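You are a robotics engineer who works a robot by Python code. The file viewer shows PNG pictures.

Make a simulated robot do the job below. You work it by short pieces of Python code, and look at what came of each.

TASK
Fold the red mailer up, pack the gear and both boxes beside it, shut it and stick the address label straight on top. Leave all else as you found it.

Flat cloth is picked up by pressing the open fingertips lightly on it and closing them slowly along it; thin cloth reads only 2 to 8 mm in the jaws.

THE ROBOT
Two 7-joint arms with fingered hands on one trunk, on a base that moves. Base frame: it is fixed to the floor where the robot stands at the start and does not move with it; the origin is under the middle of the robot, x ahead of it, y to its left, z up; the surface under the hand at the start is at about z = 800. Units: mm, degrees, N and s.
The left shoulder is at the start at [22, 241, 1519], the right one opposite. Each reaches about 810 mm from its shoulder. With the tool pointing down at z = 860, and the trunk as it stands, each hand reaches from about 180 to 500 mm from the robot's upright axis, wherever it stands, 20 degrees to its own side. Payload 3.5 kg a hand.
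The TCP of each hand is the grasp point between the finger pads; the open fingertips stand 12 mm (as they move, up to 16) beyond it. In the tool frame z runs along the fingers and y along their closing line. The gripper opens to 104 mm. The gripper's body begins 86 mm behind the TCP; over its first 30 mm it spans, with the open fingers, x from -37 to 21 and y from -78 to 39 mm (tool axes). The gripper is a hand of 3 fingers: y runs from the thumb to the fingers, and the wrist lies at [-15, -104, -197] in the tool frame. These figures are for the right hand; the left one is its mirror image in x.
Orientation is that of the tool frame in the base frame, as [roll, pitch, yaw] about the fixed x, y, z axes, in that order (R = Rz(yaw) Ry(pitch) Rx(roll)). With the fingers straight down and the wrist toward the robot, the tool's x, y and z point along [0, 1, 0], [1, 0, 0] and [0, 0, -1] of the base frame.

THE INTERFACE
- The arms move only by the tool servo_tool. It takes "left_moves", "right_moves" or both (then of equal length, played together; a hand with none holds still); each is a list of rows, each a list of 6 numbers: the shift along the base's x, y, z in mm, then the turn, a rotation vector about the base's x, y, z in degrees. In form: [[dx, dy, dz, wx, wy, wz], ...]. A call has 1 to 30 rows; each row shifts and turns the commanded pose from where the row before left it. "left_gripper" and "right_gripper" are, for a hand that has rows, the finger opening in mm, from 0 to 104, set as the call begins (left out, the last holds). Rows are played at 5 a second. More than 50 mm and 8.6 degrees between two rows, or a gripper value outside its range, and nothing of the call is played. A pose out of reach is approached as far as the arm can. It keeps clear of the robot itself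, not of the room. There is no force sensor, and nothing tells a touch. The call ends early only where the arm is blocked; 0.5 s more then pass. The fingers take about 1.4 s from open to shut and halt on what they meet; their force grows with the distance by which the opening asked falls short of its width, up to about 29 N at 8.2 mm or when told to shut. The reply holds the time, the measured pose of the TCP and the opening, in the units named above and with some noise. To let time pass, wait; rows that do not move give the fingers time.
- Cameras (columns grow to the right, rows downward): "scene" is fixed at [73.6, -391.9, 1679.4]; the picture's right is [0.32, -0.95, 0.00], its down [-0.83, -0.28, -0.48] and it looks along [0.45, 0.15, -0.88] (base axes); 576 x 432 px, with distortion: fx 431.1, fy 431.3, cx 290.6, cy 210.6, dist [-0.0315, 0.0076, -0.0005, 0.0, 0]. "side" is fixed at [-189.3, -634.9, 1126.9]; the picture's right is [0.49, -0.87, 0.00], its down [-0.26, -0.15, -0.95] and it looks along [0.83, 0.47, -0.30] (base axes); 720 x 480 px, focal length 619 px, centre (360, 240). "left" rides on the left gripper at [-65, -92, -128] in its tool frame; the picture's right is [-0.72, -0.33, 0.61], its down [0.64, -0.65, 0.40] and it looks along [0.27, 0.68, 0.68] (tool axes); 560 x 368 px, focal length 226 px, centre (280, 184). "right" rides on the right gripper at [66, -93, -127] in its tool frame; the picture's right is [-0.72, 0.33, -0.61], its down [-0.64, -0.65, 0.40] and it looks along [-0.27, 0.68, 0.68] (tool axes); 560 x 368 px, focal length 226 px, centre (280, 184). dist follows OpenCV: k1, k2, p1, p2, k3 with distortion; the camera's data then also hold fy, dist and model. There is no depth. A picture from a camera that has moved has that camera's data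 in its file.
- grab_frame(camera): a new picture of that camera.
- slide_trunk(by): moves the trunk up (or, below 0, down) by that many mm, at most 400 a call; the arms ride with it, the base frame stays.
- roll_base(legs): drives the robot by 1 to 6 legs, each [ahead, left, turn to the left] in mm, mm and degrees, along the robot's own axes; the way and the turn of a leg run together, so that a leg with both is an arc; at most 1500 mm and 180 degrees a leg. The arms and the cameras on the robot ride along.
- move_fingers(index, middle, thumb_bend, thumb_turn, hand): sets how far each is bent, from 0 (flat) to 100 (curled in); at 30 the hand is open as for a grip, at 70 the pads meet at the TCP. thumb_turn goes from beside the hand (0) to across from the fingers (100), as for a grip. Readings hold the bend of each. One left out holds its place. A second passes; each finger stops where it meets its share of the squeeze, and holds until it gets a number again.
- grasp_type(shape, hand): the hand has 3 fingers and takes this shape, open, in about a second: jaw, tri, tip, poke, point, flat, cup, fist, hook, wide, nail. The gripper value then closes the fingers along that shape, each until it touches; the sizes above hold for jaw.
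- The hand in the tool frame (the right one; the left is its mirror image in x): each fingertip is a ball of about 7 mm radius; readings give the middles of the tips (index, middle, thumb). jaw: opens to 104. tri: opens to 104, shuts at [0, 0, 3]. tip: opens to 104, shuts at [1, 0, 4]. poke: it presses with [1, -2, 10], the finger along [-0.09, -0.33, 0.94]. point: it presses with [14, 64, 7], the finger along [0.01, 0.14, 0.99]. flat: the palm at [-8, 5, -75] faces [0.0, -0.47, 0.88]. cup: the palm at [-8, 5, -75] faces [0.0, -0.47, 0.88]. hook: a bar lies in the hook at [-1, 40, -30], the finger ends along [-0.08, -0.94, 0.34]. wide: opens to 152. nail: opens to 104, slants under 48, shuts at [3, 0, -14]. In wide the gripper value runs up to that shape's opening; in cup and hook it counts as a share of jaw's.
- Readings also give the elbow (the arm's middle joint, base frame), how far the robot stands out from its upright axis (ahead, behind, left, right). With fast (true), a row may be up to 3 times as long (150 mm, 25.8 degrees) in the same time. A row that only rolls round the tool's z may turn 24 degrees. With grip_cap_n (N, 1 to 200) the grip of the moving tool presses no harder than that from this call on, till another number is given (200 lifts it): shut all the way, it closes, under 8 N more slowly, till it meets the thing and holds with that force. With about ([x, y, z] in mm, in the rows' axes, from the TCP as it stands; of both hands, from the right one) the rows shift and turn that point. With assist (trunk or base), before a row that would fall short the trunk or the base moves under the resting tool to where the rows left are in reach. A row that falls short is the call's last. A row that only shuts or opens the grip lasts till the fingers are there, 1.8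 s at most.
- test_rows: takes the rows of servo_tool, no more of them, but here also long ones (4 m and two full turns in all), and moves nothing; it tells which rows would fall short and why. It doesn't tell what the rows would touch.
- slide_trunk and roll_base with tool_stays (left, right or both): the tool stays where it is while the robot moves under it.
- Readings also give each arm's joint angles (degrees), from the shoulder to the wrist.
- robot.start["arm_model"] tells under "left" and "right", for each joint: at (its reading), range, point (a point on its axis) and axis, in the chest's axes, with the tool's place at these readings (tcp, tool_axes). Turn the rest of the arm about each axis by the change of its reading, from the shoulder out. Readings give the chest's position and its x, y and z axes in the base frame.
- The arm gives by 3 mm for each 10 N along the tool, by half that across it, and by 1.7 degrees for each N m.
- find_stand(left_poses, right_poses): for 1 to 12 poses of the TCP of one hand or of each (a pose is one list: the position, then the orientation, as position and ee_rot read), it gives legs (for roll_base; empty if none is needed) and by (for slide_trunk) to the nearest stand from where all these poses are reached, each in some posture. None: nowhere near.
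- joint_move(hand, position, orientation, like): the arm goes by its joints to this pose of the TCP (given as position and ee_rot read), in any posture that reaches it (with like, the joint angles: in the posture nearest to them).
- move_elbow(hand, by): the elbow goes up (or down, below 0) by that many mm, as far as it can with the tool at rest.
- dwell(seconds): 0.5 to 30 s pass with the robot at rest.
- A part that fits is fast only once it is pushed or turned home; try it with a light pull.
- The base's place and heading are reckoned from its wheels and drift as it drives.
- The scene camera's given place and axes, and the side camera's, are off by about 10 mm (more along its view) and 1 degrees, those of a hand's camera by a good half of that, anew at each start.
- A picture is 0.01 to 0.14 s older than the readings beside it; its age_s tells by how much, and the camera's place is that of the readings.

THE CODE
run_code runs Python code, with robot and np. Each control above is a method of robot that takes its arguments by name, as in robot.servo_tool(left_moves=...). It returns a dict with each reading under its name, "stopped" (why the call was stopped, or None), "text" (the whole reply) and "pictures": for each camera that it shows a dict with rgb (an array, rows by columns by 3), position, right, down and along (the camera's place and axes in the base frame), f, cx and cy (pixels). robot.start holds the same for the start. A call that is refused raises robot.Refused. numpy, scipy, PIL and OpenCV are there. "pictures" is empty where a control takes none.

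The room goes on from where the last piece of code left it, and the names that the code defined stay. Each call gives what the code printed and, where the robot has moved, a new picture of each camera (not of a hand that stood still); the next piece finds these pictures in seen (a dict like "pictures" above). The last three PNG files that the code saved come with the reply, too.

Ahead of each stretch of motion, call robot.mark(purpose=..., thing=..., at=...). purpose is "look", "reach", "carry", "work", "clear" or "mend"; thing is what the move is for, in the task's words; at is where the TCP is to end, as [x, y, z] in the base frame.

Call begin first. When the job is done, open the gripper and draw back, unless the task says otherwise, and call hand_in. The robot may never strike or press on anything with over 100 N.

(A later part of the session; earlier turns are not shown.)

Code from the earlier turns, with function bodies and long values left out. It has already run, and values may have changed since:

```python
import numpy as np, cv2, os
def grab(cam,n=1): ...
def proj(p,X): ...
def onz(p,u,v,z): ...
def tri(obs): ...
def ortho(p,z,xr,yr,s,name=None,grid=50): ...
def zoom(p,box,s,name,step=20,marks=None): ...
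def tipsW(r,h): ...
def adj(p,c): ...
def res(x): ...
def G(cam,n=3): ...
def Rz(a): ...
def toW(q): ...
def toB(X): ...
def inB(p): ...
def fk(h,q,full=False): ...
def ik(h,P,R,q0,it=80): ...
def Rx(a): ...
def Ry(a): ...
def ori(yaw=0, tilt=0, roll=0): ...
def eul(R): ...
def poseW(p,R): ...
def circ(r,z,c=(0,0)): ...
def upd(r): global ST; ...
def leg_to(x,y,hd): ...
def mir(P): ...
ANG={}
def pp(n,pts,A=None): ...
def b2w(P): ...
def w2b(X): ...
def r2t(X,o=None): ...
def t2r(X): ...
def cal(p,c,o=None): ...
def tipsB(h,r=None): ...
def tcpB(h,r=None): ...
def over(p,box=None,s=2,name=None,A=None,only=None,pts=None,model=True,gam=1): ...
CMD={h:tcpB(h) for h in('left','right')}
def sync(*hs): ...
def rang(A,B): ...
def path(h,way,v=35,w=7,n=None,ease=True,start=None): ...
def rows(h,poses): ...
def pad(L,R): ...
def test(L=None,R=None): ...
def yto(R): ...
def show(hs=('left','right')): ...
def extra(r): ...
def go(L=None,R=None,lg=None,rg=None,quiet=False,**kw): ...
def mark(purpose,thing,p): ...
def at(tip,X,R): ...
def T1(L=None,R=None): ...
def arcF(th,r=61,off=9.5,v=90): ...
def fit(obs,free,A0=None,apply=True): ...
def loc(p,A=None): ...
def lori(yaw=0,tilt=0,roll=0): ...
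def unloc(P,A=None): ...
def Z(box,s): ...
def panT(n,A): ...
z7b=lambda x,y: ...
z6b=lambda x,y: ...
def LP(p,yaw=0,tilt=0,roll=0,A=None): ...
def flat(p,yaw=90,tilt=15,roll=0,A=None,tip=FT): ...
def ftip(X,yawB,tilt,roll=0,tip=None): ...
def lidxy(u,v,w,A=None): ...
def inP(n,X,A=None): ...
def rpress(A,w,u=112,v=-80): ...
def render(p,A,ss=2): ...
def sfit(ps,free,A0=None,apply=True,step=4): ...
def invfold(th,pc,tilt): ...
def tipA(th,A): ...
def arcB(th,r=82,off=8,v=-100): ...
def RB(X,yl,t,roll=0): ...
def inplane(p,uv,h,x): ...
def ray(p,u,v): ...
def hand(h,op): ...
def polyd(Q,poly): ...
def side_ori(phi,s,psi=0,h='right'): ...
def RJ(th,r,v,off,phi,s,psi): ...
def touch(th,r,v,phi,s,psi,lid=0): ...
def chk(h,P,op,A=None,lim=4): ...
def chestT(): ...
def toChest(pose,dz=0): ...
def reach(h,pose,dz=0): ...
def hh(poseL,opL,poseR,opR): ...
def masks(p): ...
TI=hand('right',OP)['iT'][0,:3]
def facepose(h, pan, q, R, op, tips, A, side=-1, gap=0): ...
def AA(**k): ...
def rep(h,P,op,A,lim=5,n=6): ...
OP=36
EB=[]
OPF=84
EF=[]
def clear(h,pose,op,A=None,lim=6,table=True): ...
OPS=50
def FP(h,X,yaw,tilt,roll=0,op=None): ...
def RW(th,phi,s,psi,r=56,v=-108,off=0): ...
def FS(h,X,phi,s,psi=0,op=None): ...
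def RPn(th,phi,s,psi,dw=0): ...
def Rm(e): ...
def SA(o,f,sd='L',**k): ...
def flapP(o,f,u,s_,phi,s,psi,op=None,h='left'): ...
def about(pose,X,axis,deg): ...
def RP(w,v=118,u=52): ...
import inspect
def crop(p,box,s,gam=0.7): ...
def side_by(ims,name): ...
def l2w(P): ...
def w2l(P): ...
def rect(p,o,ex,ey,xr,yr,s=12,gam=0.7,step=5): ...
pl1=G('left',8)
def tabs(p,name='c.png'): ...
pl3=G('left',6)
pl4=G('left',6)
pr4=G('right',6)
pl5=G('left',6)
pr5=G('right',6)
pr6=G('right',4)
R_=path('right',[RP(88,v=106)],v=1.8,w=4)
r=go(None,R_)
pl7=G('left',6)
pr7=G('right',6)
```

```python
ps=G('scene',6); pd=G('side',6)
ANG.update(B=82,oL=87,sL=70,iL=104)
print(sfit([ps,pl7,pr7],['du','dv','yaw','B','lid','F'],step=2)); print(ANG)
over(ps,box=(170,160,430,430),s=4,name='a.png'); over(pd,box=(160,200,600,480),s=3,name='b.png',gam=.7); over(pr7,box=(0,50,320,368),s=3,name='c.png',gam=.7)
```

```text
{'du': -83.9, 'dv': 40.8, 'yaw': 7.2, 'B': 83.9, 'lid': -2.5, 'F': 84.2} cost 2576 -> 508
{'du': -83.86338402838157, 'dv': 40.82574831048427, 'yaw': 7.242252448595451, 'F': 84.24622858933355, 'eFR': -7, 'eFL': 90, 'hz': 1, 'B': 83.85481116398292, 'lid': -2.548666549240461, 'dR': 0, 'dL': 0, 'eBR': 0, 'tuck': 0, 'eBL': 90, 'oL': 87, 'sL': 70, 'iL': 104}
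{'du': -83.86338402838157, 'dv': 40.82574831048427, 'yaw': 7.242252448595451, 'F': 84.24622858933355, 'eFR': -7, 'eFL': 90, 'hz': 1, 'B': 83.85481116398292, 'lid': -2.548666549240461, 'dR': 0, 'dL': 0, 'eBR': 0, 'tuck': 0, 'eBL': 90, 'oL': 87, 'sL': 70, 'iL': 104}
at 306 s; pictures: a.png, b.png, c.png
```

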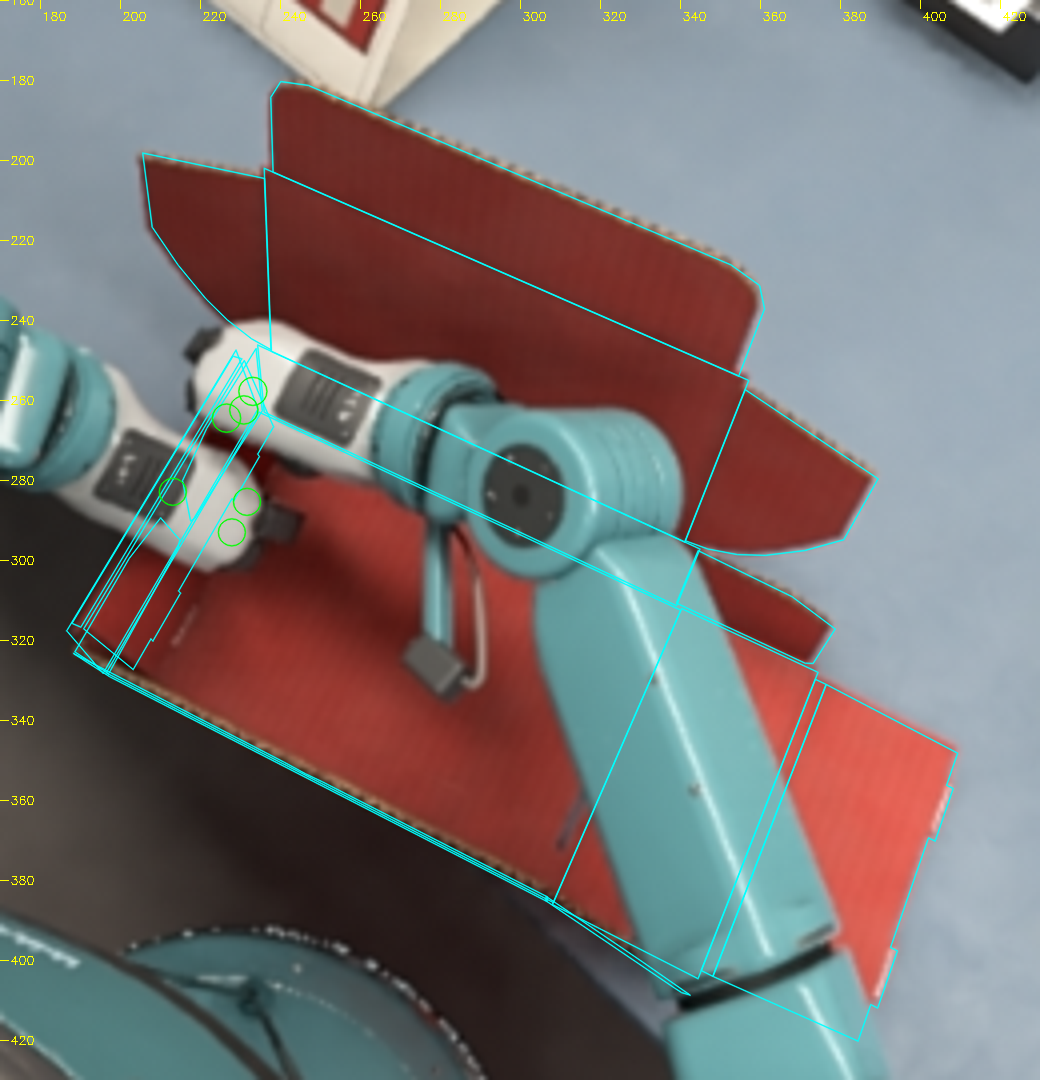

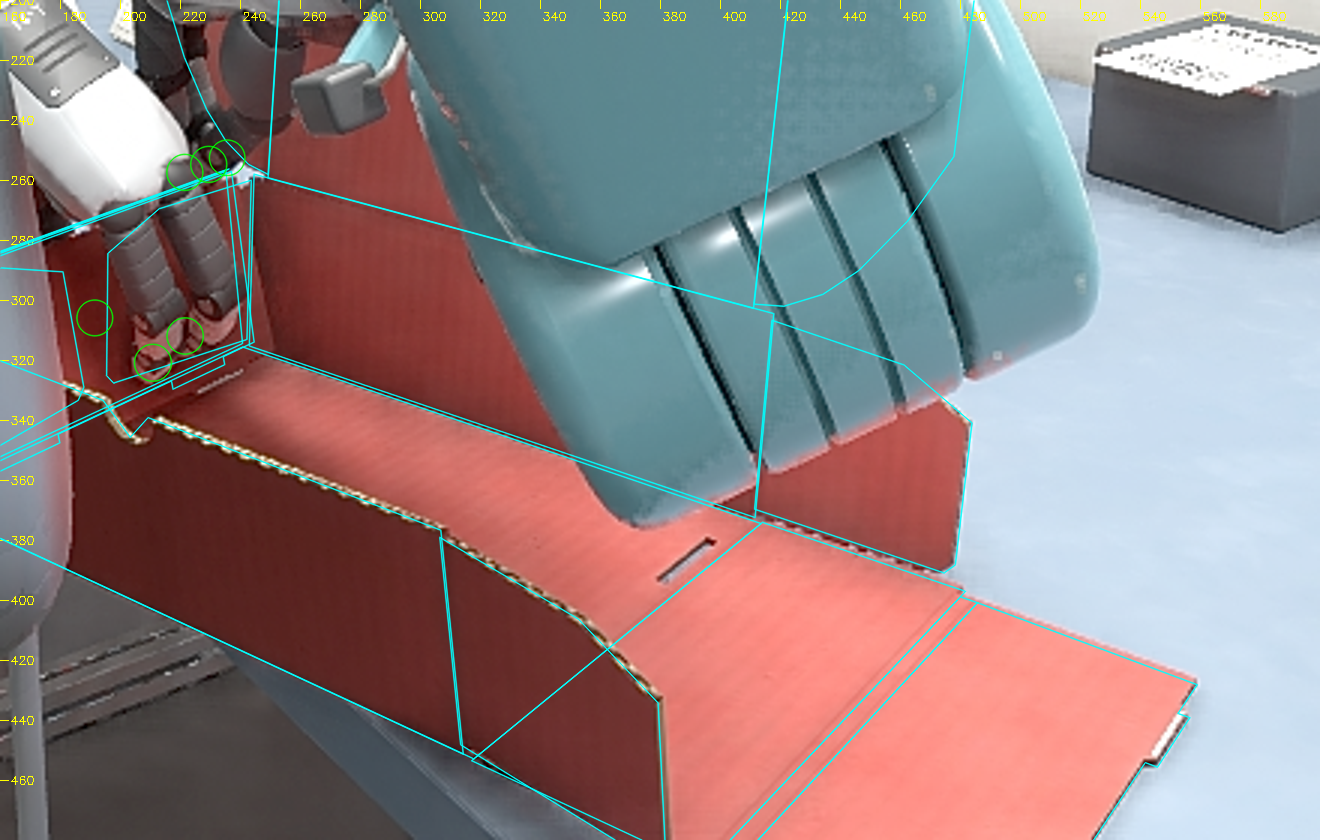

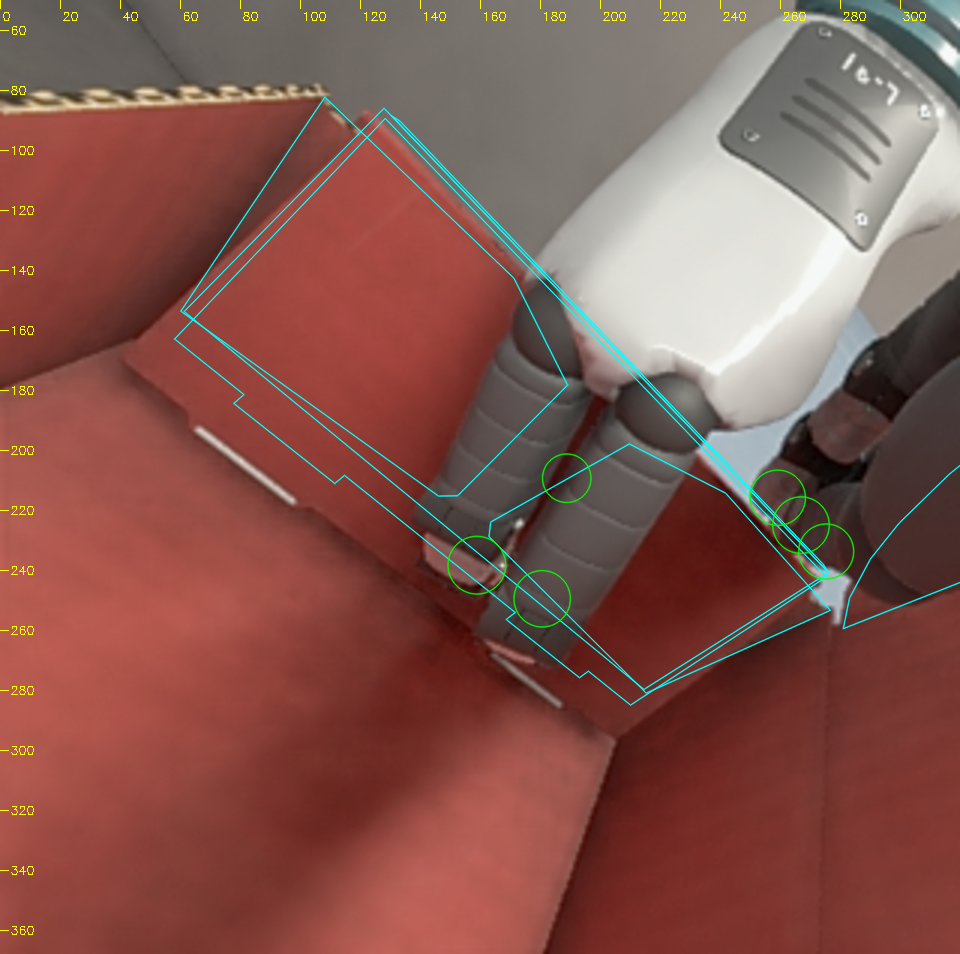

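```python
import dis
def src(f):
    try: return inspect.getsource(f)
    except Exception as e:
        c=f.__code__
        out=[f.__name__+str(inspect.signature(f))]
        line=[]
        for i in dis.get_instructions(f):
            if i.opname in('RESUME','PUSH_NULL','PRECALL','CACHE'): continue
            line.append((i.argrepr or i.opname) if i.opname.startswith('LOAD') else (i.opname.replace('BINARY_','').replace('STORE_FAST','=')+(':'+i.argrepr if i.argrepr else (':%s'%i.arg if i.arg is not None else ''))))
        return out[0]+'\n  '+' '.join(line).replace('NULL + ','').replace(' + NULL','')
for f in (EB,EF,RW,facepose,side_ori,flapP,FS,FP,SA,LP,arcB): print(src(f)); print()
print(OP,OPF,OPS,TI)
```

```text
Traceback (most recent call last):
  File "code123", line 12, in <module>
    for f in (EB,EF,RW,facepose,side_ori,flapP,FS,FP,SA,LP,arcB): print(src(f)); print()
                                                                        ~~~^^^
  File "code123", line 5, in src
    c=f.__code__
      ^^^^^^^^^^
AttributeError: 'list' object has no attribute '__code__'. Did you mean: '__add__'?
at 306 s; pictures: none, as the robot has not moved
```

```python
for nm_ in ('EB','EF','RW','facepose','side_ori','flapP','FS','FP','SA','LP','arcB','path','go'):
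    f=globals()[nm_]
    if callable(f): print(src(f))
    else:
        print(nm_,len(f))
        for e_ in f: print('   ',e_)
    print()
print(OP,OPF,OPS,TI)
```

```text
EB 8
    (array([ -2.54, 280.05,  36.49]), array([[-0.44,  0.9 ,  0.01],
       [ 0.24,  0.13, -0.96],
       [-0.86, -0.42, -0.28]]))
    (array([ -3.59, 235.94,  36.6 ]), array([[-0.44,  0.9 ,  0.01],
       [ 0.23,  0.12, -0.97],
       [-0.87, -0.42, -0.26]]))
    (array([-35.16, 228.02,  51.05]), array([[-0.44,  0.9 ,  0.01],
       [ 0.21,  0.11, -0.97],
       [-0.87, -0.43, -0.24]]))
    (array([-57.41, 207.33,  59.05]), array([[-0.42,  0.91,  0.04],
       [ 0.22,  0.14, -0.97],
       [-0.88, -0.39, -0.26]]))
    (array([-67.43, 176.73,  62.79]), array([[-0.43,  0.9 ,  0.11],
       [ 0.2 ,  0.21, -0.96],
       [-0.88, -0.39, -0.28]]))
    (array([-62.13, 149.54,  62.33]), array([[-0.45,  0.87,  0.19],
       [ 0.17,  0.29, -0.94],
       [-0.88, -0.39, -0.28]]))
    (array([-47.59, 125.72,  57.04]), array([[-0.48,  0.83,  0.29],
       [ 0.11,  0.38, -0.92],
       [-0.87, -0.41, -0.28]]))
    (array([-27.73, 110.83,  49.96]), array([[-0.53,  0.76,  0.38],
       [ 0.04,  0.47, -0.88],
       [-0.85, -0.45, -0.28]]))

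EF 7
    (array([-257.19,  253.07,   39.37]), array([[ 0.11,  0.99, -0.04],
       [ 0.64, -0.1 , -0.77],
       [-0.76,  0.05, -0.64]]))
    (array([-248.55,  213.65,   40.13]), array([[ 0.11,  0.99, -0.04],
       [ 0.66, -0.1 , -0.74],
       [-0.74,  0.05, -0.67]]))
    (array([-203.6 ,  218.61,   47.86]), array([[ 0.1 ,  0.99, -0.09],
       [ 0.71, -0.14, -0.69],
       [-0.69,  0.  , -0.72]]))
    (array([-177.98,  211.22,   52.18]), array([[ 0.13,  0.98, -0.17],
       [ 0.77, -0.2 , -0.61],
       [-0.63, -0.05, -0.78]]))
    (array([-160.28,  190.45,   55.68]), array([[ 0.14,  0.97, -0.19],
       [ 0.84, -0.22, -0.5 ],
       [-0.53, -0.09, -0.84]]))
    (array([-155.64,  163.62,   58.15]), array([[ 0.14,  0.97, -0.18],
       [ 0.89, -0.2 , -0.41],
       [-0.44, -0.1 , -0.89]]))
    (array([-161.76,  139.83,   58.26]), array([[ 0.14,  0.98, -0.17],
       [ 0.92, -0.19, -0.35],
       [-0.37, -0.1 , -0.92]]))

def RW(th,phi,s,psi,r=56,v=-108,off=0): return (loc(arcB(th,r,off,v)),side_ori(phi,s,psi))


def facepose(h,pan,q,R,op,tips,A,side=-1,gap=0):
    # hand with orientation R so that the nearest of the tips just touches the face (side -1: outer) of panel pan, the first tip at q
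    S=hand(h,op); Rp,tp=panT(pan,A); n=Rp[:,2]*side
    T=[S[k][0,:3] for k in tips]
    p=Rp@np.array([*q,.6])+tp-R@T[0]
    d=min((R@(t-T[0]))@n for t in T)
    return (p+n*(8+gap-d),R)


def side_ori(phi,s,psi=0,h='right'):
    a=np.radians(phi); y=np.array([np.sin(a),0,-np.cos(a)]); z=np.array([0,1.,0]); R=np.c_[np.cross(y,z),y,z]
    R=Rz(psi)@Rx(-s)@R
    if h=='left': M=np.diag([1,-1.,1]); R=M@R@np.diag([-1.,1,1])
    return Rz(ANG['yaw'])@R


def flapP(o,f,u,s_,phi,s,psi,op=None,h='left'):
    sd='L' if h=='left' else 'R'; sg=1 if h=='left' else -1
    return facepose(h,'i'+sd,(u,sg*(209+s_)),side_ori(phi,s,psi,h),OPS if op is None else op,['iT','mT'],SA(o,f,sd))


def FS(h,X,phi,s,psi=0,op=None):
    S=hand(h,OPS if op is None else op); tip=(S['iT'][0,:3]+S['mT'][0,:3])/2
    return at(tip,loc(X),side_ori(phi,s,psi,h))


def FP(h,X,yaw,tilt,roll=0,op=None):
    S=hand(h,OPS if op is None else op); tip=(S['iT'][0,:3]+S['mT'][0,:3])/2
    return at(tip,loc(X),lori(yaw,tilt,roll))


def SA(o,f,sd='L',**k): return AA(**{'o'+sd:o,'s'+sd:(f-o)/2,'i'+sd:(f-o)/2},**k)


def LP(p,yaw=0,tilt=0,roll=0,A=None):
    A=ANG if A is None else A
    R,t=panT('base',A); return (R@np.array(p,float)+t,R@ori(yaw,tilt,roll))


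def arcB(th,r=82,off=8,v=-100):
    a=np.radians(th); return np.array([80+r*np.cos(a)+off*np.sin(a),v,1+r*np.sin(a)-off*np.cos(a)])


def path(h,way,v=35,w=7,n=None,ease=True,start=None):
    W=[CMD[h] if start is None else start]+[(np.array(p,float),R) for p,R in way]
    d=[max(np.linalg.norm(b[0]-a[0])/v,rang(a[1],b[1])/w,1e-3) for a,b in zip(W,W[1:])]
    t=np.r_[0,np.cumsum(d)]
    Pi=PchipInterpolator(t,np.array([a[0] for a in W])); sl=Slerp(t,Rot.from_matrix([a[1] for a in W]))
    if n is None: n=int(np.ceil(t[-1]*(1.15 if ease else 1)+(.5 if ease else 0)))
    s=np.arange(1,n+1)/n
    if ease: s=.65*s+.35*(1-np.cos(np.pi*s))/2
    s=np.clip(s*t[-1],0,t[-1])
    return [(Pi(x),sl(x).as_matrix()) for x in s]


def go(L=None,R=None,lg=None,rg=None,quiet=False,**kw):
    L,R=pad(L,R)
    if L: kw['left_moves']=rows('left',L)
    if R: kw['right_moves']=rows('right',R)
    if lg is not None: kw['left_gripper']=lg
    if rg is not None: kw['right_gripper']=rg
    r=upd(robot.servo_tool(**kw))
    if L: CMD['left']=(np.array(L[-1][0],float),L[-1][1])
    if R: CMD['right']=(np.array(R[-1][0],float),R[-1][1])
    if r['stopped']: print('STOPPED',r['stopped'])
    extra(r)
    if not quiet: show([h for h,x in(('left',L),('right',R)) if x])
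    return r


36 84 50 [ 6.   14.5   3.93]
at 306 s; pictures: none, as the robot has not moved
```

```python
def mkR(th,v,r=42,s=15,psi=0): return (loc(arcB(th,r,0,v)),side_ori(th,s,psi))
pre=mkR(84,-222); pin_=mkR(84,-165); up_=mkR(92,-165)
w1=(RP(125,v=70,u=35)[0],lori(80,20,-5))
w2=(loc([20,-120,150]),side_ori(88,55,0))
w3=(loc([70,-235,75]),side_ori(84,22,0))
PR=path('right',[w1,w2,w3,pre,pin_],v=38,w=7.5)
print(len(PR),T1(None,PR[:30]))
print(chk('right',PR,36,ANG,lim=8))
print([hh(CMD['left'],22,p_,36) for p_ in PR[:6]])
print([int(reach('right',p_)) for p_ in PR[::3]])
# left: recentre, and later slide
Lc=LP([11,122.5,35],-90,-8,18)
print('recentre',np.round(Lc[0]-CMD['left'][0],1),T1([Lc]))
for (du,dv,yw) in ((-110,-140,-26),(-85,-40,-9),(-60,0,-5)):
    for ro in (18,0,-15):
        A_=AA(du=du,dv=dv,yaw=yw)
        Pq=path('left',[LP([11,122.5,35],-90,-8,ro,A=A_)],v=30,w=6)
        print(du,dv,yw,ro,T1(Pq)[:200])
```

```text
24 every row is in reach
None
[('palm/i', 13.3), ('palm/i', 12.4), ('palm/iT', 13.8), ('palm/iT', 15.5), ('palm/iT', 20.4), ('palm/iT', 29.5)]
[455, 406, 372, 340, 315, 316, 433, 523]
recentre [ 1.9  7.3 -0. ] every row is in reach
-110 -140 -26 18 left hand would fall short: row 4, 5, 6, 7, 8, 9 (row 4: the arm would meet the other arm; short by 5.0 mm and 1.0 degrees; the last pose is in reach with the trunk moved by -200.0 mm; with assist the
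-110 -140 -26 0 left hand would fall short: row 4, 5, 6, 7, 8, 9 (row 4: the arm would meet the other arm; short by 21.0 mm and 4.0 degrees; the last pose is in reach with the trunk moved by -200.0 mm; with assist th
-110 -140 -26 -15 left hand would fall short: row 4, 5, 6, 7, 8, 9, 10 (row 4: the arm would meet the other arm; short by 19.0 mm and 4.0 degrees; the last pose is in reach with the trunk moved by -200.0 mm; with assis
-85 -40 -9 18 left hand would fall short: row 4 (row 4: the arm would meet the other arm; short by 17.0 mm and 4.0 degrees; the last pose is in reach with the trunk moved by -50.0 mm; with assist the robot looks fo
-85 -40 -9 0 left hand would fall short: row 4, 5, 6 (row 4: the arm would meet the other arm; short by 9.0 mm and 3.0 degrees; the last pose is in reach with the trunk moved by -50.0 mm; with assist the robot loo
-85 -40 -9 -15 left hand would fall short: row 5, 6, 7, 8 (row 5: the arm would meet the other arm; short by 12.0 mm and 5.0 degrees; another posture of the arm reaches the last pose; with assist the robot looks for
-60 0 -5 18 every row is in reach
-60 0 -5 0 every row is in reach
-60 0 -5 -15 every row is in reach
at 306 s; pictures: scene, side
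```

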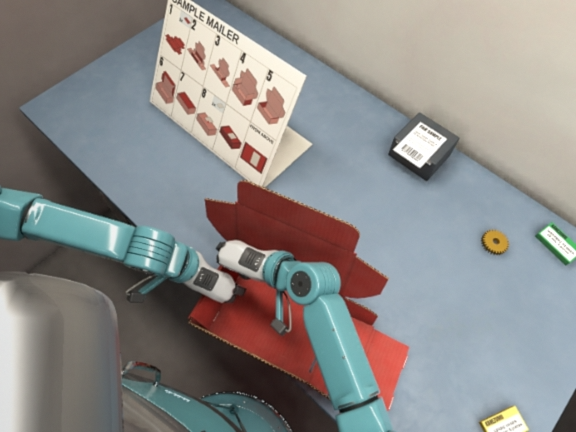

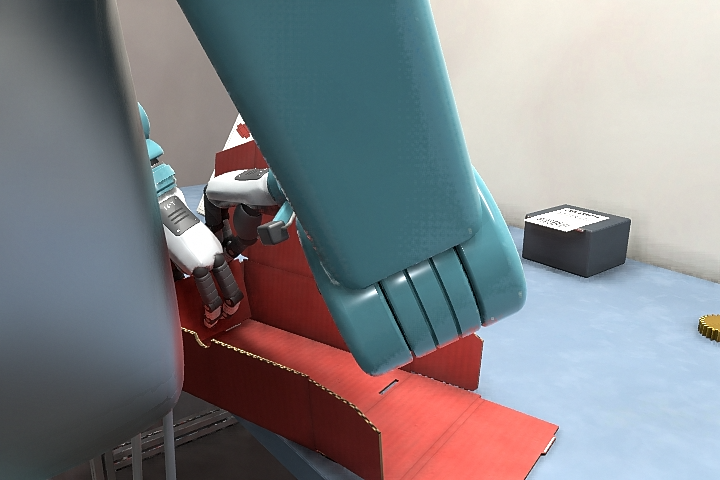

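```python
mark('mend','red mailer: back wall',PR[-1][0])
r=go(None,PR,rg=36)
ps=G('scene',4); pr=G('right',4)
over(ps,box=(170,160,470,430),s=3,name='a.png'); over(pr,s=2,name='c.png',gam=.7)
```

```text
right tcp [  19.08 -112.     43.8 ] ytr [ 5.7  -5.39 75.13] err [-1.57  0.22  1.03] 0.45 open 33.2 q [9.0, 11.4, -3.2, 69.9, 93.8, -56.8, -13.5]
   tips [[44.3, -104.2, 46.4], [42.7, -108.3, 29.9], [-7.4, -111.8, 45.9]] tool [[6.2, 25.5, 3.8], [-10.8, 25.1, 4.3], [0.3, -26.4, 2.8]] [56.0, 56.0, 57.0, 100.0]
chest [-398.72   -9.7   485.1 ] pitch 4.0 t 311.8
at 312 s; pictures: scene, right, left, side, a.png, c.png
```

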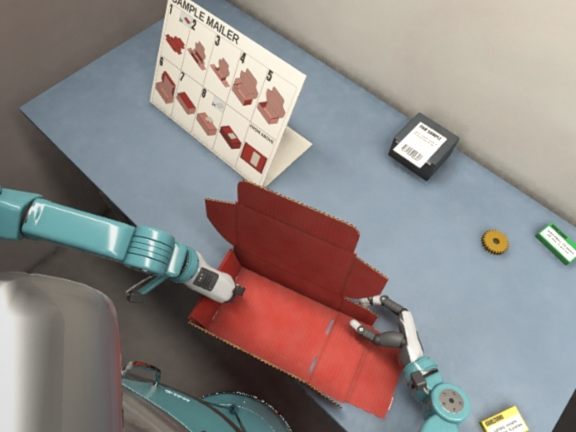

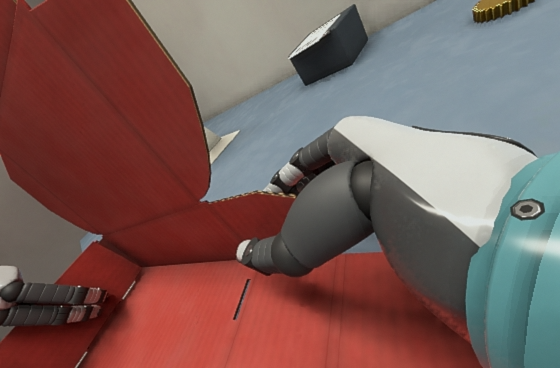

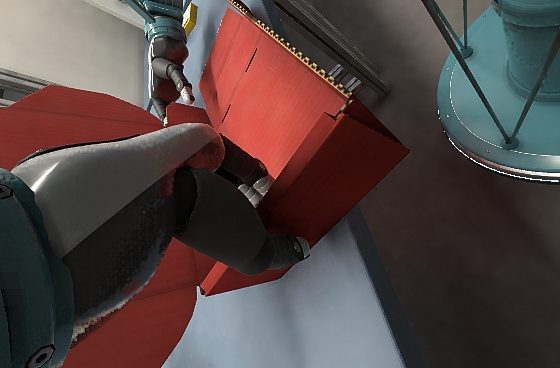

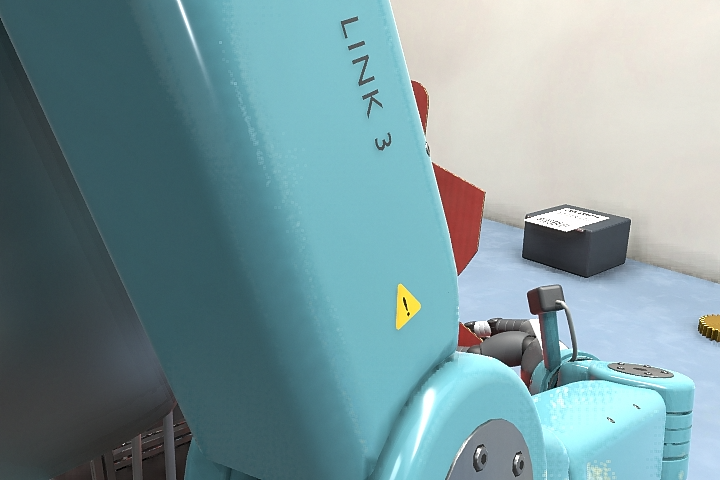

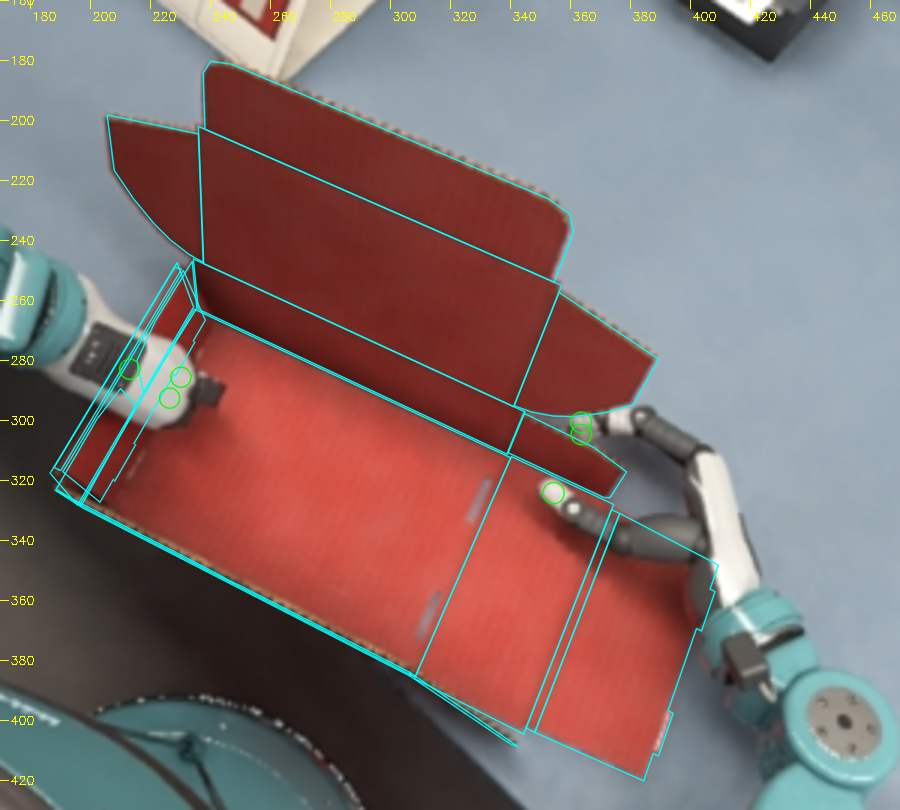

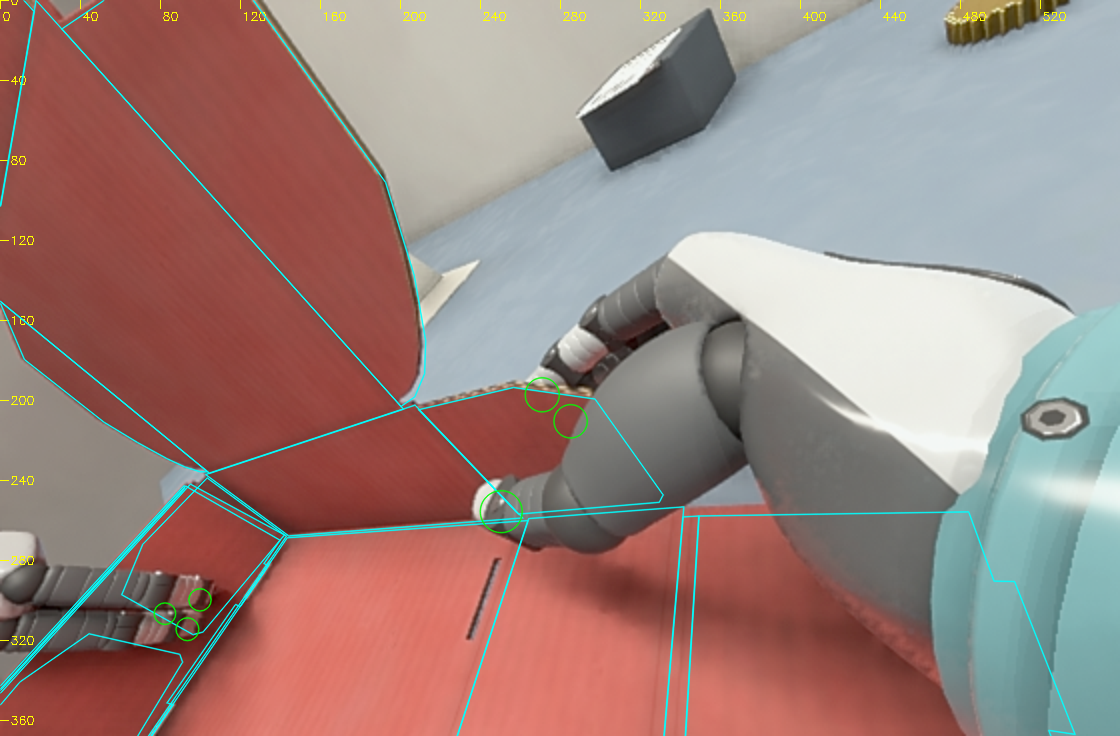

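```python
print([np.round(unloc(np.array(t)),1) for t in tipsB('left')])
mark('work','red mailer: back wall',up_[0])
go(None,[pin_],rg=0,quiet=True)
r=go(None,[mkR(t_,-165) for t_ in (86.5,89.5,92)])
Lc=LP([11,122.5,35],-90,-8,18)
mark('work','red mailer: left double wall',Lc[0])
r=go(path('left',[Lc],n=2,ease=False)+[Lc]*3,None,lg=0,grip_cap_n=14)
upd(robot.dwell(seconds=.5))
for h in ('left','right'):
    print(h,[np.round(unloc(np.array(t)),1) for t in tipsB(h)])
ps=G('scene',4); pr=G('right',6); pl=G('left',6)
ANG.update(oL=90,sL=70,iL=110,B=90)
sfit([ps,pl,pr],['du','dv','yaw','B','lid','F'],step=2)
over(pr,box=(0,100,360,368),s=3,name='c.png',gam=.7); over(pl,box=(150,0,450,330),s=3,name='b.png',gam=.7)
side_by([rect(pl,[77,0,0],[0,1,0],[0,0,1],(108,138),(62,97),s=15),crop(pl,(270,60,370,160),5)],'a.png')
```

```text
[array([  6.6, 101.4,  27.8]), array([ 21.9, 100.6,  32.6]), array([ 10.6, 134.4,  35.6])]
right tcp [  13.3  -112.33   44.5 ] ytr [ 7.53  1.78 75.31] err [-1.54  0.63  1.53] 0.41 open 0.0 q [9.5, 10.0, -0.8, 66.1, 98.5, -60.4, -25.5]
   tips [[16.8, -105.7, 49.0], [19.5, -111.5, 32.0], [6.6, -111.0, 44.0]] tool [[5.8, 4.5, 4.8], [-12.3, 5.9, 3.2], [0.3, -6.5, 2.2]] [70.0, 71.0, 70.0, 100.0]
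chest [-398.76   -9.51  485.1 ] pitch 4.0 t 314.6
left tcp [-84.49 164.04  35.1 ] ytr [-82.58  -8.19  17.79] err [3.9  0.31 0.1 ] 0.35 open 10.5 q [38.8, 55.8, -77.9, 119.3, -141.4, 43.0, 159.8]
   tips [[-88.2, 155.3, 29.6], [-72.4, 155.7, 33.7], [-85.6, 173.7, 34.2]] tool [[-5.9, 8.9, 2.6], [10.4, 9.9, 3.3], [-0.6, -9.5, 2.2]] [70.0, 69.0, 66.0, 100.0]
chest [-398.86   -9.53  485.4 ] pitch 4.0 t 316.1
left [array([ 10.1, 114.1,  29.6]), array([ 25.8, 112.2,  33.5]), array([ 15. , 132. ,  34.2])]
right [array([  81.3, -157.9,   48.8]), array([  83.3, -164. ,   31.8]), array([  70.2, -162. ,   42.8])]
{'du': -84.5, 'dv': 42.7, 'yaw': 5.6, 'B': 90.4, 'lid': -3.4, 'F': 87.2} cost 1685 -> 686
at 317 s; pictures: scene, right, left, side, c.png, b.png, a.png
```

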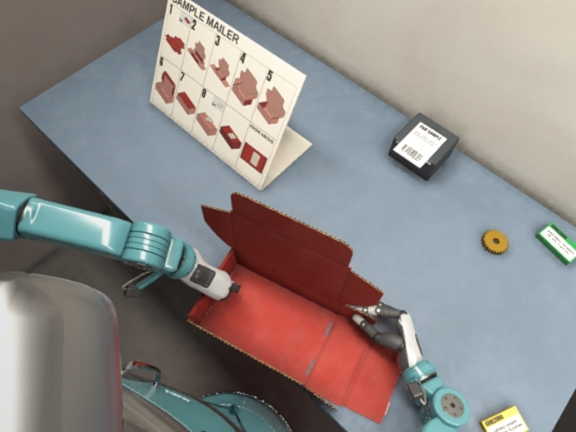

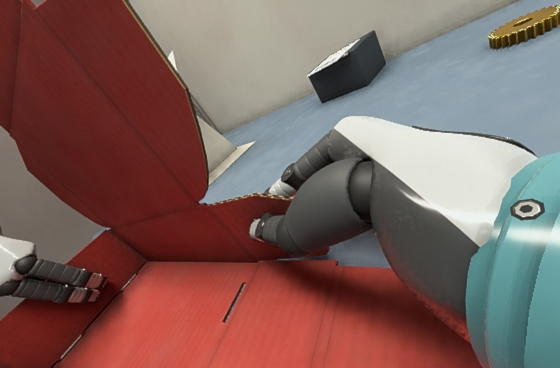

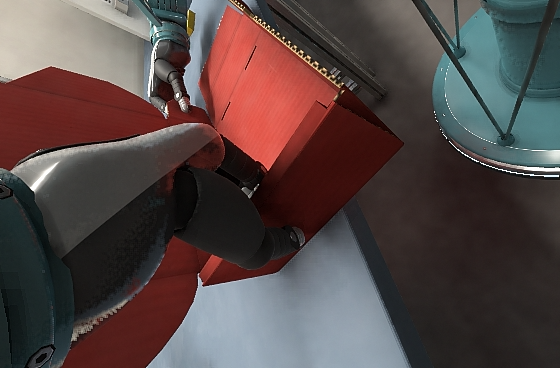

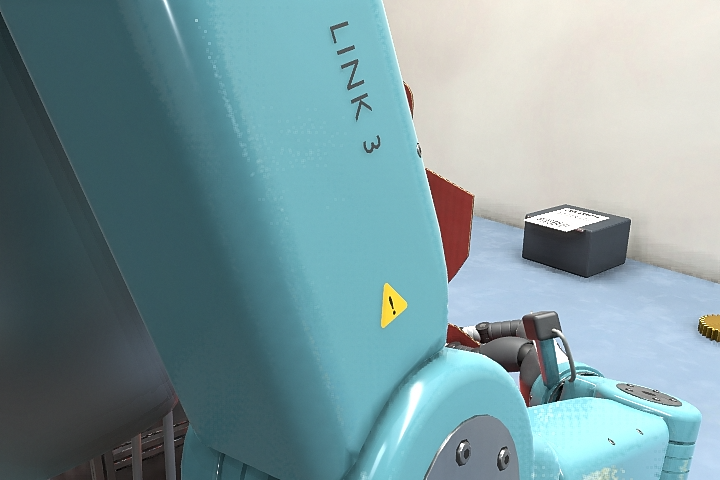

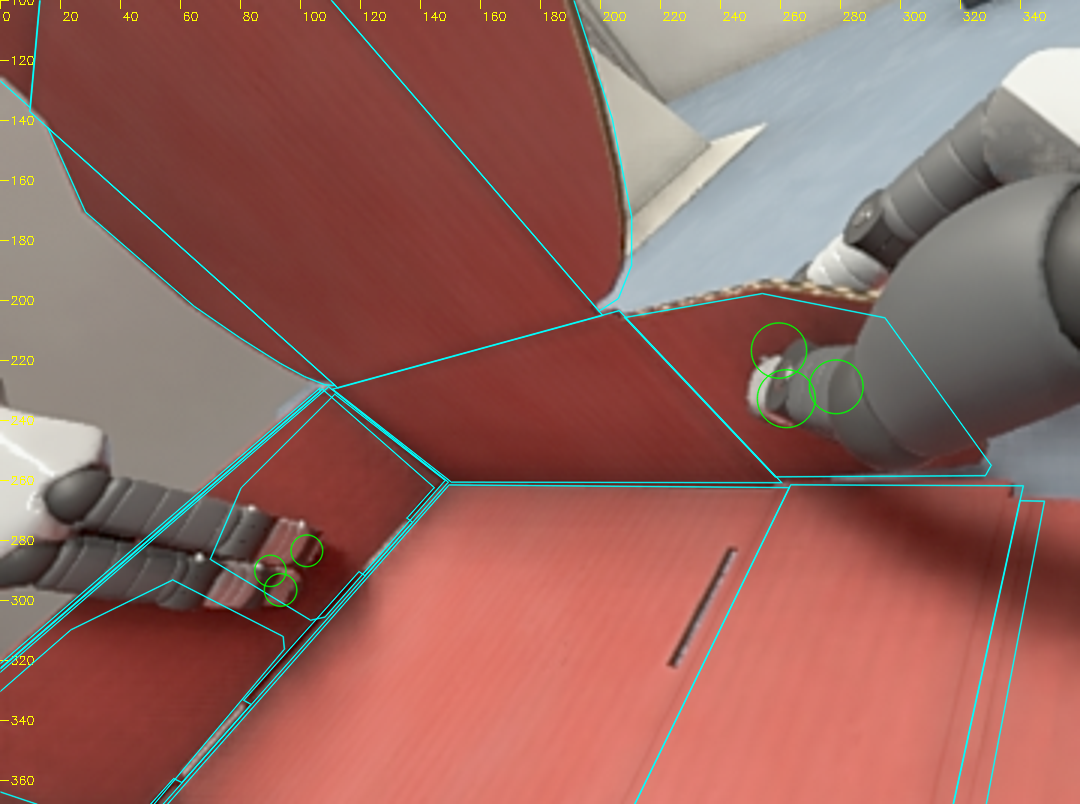

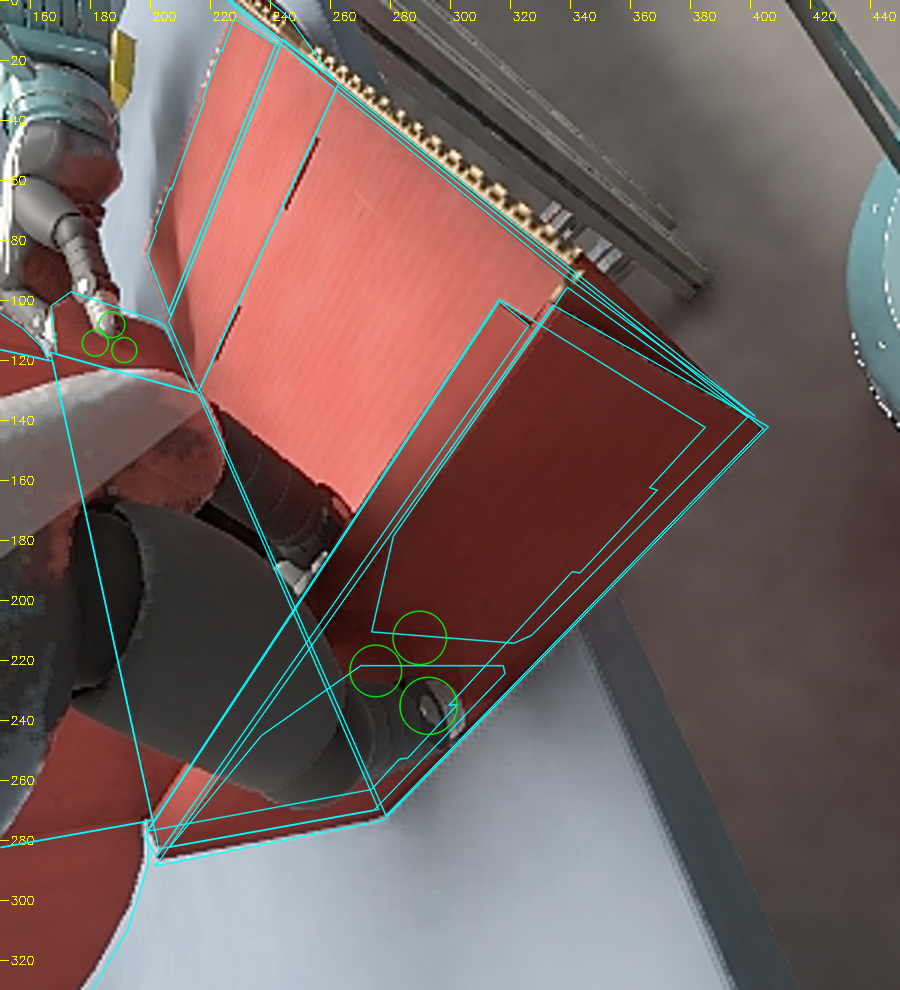

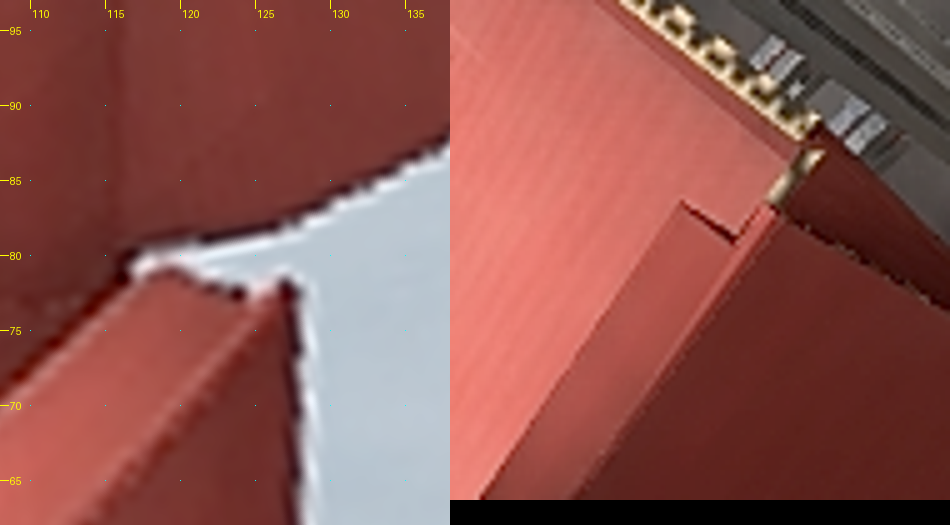

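```python
ANG['F']=85
def Lrel(A_):
    R0b,t0b=panT('base',ANG); R1b,t1b=panT('base',A_)
    return (R1b@R0b.T@(CMD['left'][0]-t0b)+t1b, R1b@R0b.T@CMD['left'][1])
IT0=np.array([7.3,3.8,4.3]); MT0=np.array([-9,1.0,3.0])
def RI(X,A_,yaw=90,tilt=25,roll=-20,tip=IT0):
    R_=LP([0,0,0],yaw,tilt,roll,A=A_)[1]; return at(tip,loc(X,A_),R_)
for (du,dv,yw) in ((-110,-140,-26),(-100,-90,-22),(-75,-10,-12)):
    A_=AA(du=du,dv=dv,yaw=yw)
    Lf=Lrel(A_)
    for ro in (-20,):
        pu=RI([-86,108,62],A_,roll=ro,tip=MT0); prs=RI([-62,119.5,76],A_,roll=ro)
        out=mkR(92,-225)
        PR=path('right',[out,(loc([20,-230,130]),side_ori(90,45,0)),LP([-90,-60,150],80,35,-15,A=A_),RI([-104,108,70],A_,roll=ro,tip=MT0),pu],v=38,w=7.5)
        n=len(PR)
        PL=[CMD['left']]*5+path('left',[Lf],n=n-8)+[Lf]*3
        print(du,dv,yw,ro,n,T1(PL[:30],PR[:30])[:300])
        print('   ',hh(Lf,10,pu,0),hh(Lf,10,prs,0),np.round(Lf[0]),np.round(pu[0]))
```

```text
-110 -140 -26 -20 25 right hand would fall short: row 22, 23 (row 22: the arm would meet the robot's body; short by 4.0 mm and 0.0 degrees; another posture of the arm reaches the last pose; with assist the robot looks for a place from which the rows are in reach)
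    ('palm/m', 45.4) ('palm/m', 4.3) [-50. -35.  35.] [-149.   -2.   61.]
-100 -90 -22 -20 25 right hand would fall short: row 21, 22, 23 (row 21: the arm would meet the robot's body; short by 29.0 mm and 2.0 degrees; another posture of the arm reaches the last pose; with assist the robot looks for a place from which the rows are in reach)
    ('palm/m', 45.4) ('palm/m', 4.3) [-47.  19.  35.] [-148.   45.   61.]
-75 -10 -12 -20 25 right hand would fall short: row 21, 22, 23 (row 21: the arm would meet the robot's body; short by 27.0 mm and 1.0 degrees; another posture of the arm reaches the last pose; with assist the robot looks for a place from which the rows are in reach)
    ('palm/m', 45.4) ('palm/m', 4.3) [-42. 107.  35.] [-146.  115.   61.]
at 317 s; pictures: scene, side
```

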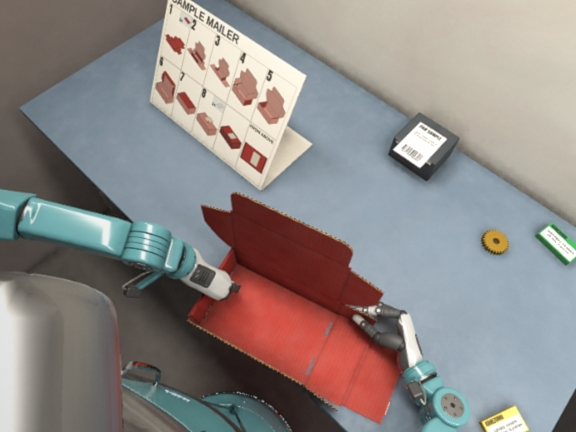

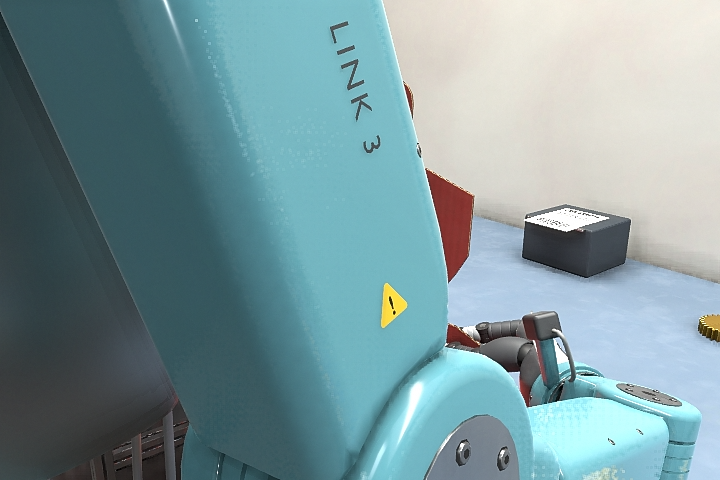

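```python
A_=AA(du=-110,dv=-140,yaw=-26); Lf=Lrel(A_)
for yw in (90,100,110):
  for tl_ in (25,35):
    for ro in (-12,-20,-28):
        kw=dict(yaw=yw,tilt=tl_,roll=ro)
        pu=RI([-86,108,62],A_,tip=MT0,**kw); prs=RI([-64,119.5,76],A_,**kw)
        PR=path('right',[mkR(92,-225),(loc([20,-230,130]),side_ori(90,45,0)),LP([-70,-60,150],90,35,-12,A=A_),RI([-100,108,72],A_,tip=MT0,**kw),pu,RI([-86,112,95],A_,**kw),prs],v=45,w=8)
        n=len(PR)
        PL=[CMD['left']]*5+path('left',[Lf],n=12)+[Lf]*(n-17)
        tp=[np.round(unloc(prs[0]+prs[1]@t_,A_),1) for t_ in (MT0,[0,-1,1.2])]
        print(yw,tl_,ro,n,T1(PL[:30],PR[:30])[:110],hh(Lf,10,prs,0),tp)
```

```text
90 25 -12 24 every row is in reach ('palm/m', 1.0) [array([-48.3, 115. ,  79. ]), array([-57.5, 113.2,  78.1])]
90 25 -20 25 every row is in reach ('palm/m', 6.1) [array([-49.1, 114.1,  81. ]), array([-58.2, 112.9,  78.9])]
90 25 -28 25 right hand would fall short: row 21 (row 21: the arm would meet the robot's body; short by 26.0 mm and 2.0 deg ('palm/m', 10.6) [array([-50.2, 113.2,  82.8]), array([-59. , 112.5,  79.6])]
90 35 -12 24 every row is in reach ('palm/m', -0.5) [array([-48.3, 114.5,  78.2]), array([-57.5, 113. ,  77. ])]
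90 35 -20 24 every row is in reach ('palm/m', 5.1) [array([-49.1, 113.3,  80. ]), array([-58.2, 112.5,  77.7])]
90 35 -28 25 every row is in reach ('palm/m', 9.8) [array([-50.2, 112.2,  81.6]), array([-59. , 112. ,  78.3])]
100 25 -12 24 every row is in reach ('palm/m', 1.9) [array([-47.8, 117.8,  79. ]), array([-56.5, 114.5,  78.1])]
100 25 -20 24 every row is in reach ('palm/m', 6.7) [array([-48.4, 116.8,  81. ]), array([-57.1, 114. ,  78.9])]
100 25 -28 25 every row is in reach ('palm/m', 10.8) [array([-49.3, 115.7,  82.8]), array([-57.9, 113.5,  79.6])]
100 35 -12 24 every row is in reach ('palm/m', -1.3) [array([-47.7, 117.3,  78.2]), array([-56.5, 114.2,  77. ])]
100 35 -20 24 every row is in reach ('palm/m', 4.0) [array([-48.3, 116. ,  80. ]), array([-57.1, 113.6,  77.7])]
100 35 -28 25 every row is in reach ('palm/m', 8.8) [array([-49.2, 114.7,  81.6]), array([-57.8, 113. ,  78.3])]
110 25 -12 24 every row is in reach ('palm/m', 1.6) [array([-47.7, 120.6,  79. ]), array([-55.8, 115.8,  78.1])]
110 25 -20 24 every row is in reach ('palm/m', 7.3) [array([-48.2, 119.5,  81. ]), array([-56.3, 115.2,  78.9])]
110 25 -28 25 every row is in reach ('palm/m', 11.1) [array([-48.9, 118.3,  82.8]), array([-56.9, 114.7,  79.6])]
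110 35 -12 24 every row is in reach ('palm/m', -2.3) [array([-47.6, 120.2,  78.2]), array([-55.7, 115.6,  77. ])]
110 35 -20 24 every row is in reach ('palm/m', 3.1) [array([-47.9, 118.8,  80. ]), array([-56.1, 114.9,  77.7])]
110 35 -28 24 every row is in reach ('palm/m', 7.9) [array([-48.5, 117.3,  81.6]), array([-56.8, 114.2,  78.3])]
at 317 s; pictures: scene, side
```

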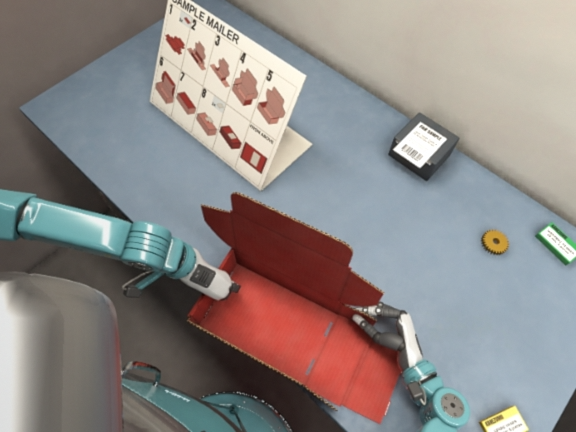

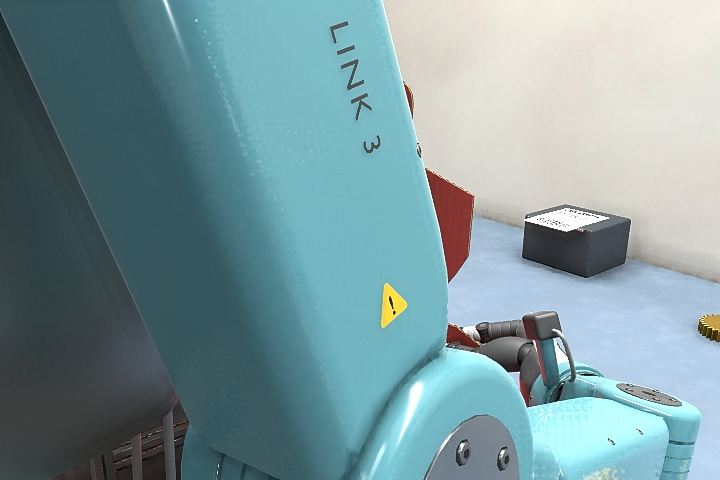

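```python
kwp=dict(yaw=102,tilt=25,roll=-22)
pre=RI([-104,108,66],A_,tip=MT0,**kwp)
PR0=path('right',[mkR(92,-200),(loc([72,-228,60]),side_ori(92,20,0))],v=25,w=7,ease=False)
PR=path('right',[(loc([10,-225,125]),side_ori(91,42,0)),LP([-80,-70,150],92,38,-12,A=A_),RI([-108,85,100],A_,tip=MT0,**kwp),pre],v=30,w=6,start=PR0[-1])
n=len(PR); k0=3; m=n-k0-3
PL=[CMD['left']]*k0+path('left',[Lf],n=m)+[Lf]*3
def Aof(Lpose):
    R0b,t0b=panT('base',ANG); D=Lpose[1]@CMD['left'][1].T
    t=D@(t0b-CMD['left'][0])+Lpose[0]; return AA(du=t[0],dv=t[1],yaw=ANG['yaw']+np.degrees(np.arctan2(D[1,0],D[0,0])))
print(len(PR0),n,T1([CMD['left']]*len(PR0)+PL,PR0+PR))
print(chk('right',PR0,36,ANG,lim=6))
for l_,r_ in zip(PL,PR):
    Ak=Aof(l_); print(np.round([Ak['du'],Ak['dv'],Ak['yaw']]),np.round(unloc(r_[0],Ak)),clear('right',r_,10,Ak,lim=25)[:2],hh(l_,10,r_,10))
```

```text
3 27 every row is in reach
None
Traceback (most recent call last):
  File "code130", line 13, in <module>
    Ak=Aof(l_); print(np.round([Ak['du'],Ak['dv'],Ak['yaw']]),np.round(unloc(r_[0],Ak)),clear('right',r_,10,Ak,lim=25)[:2],hh(l_,10,r_,10))
                                                                                        ~~~~~~~~~~~~~~~~~~~~~~~~~~~~~~^^^^
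KeyError: slice(None, 2, None)
at 317 s; pictures: scene, side
```

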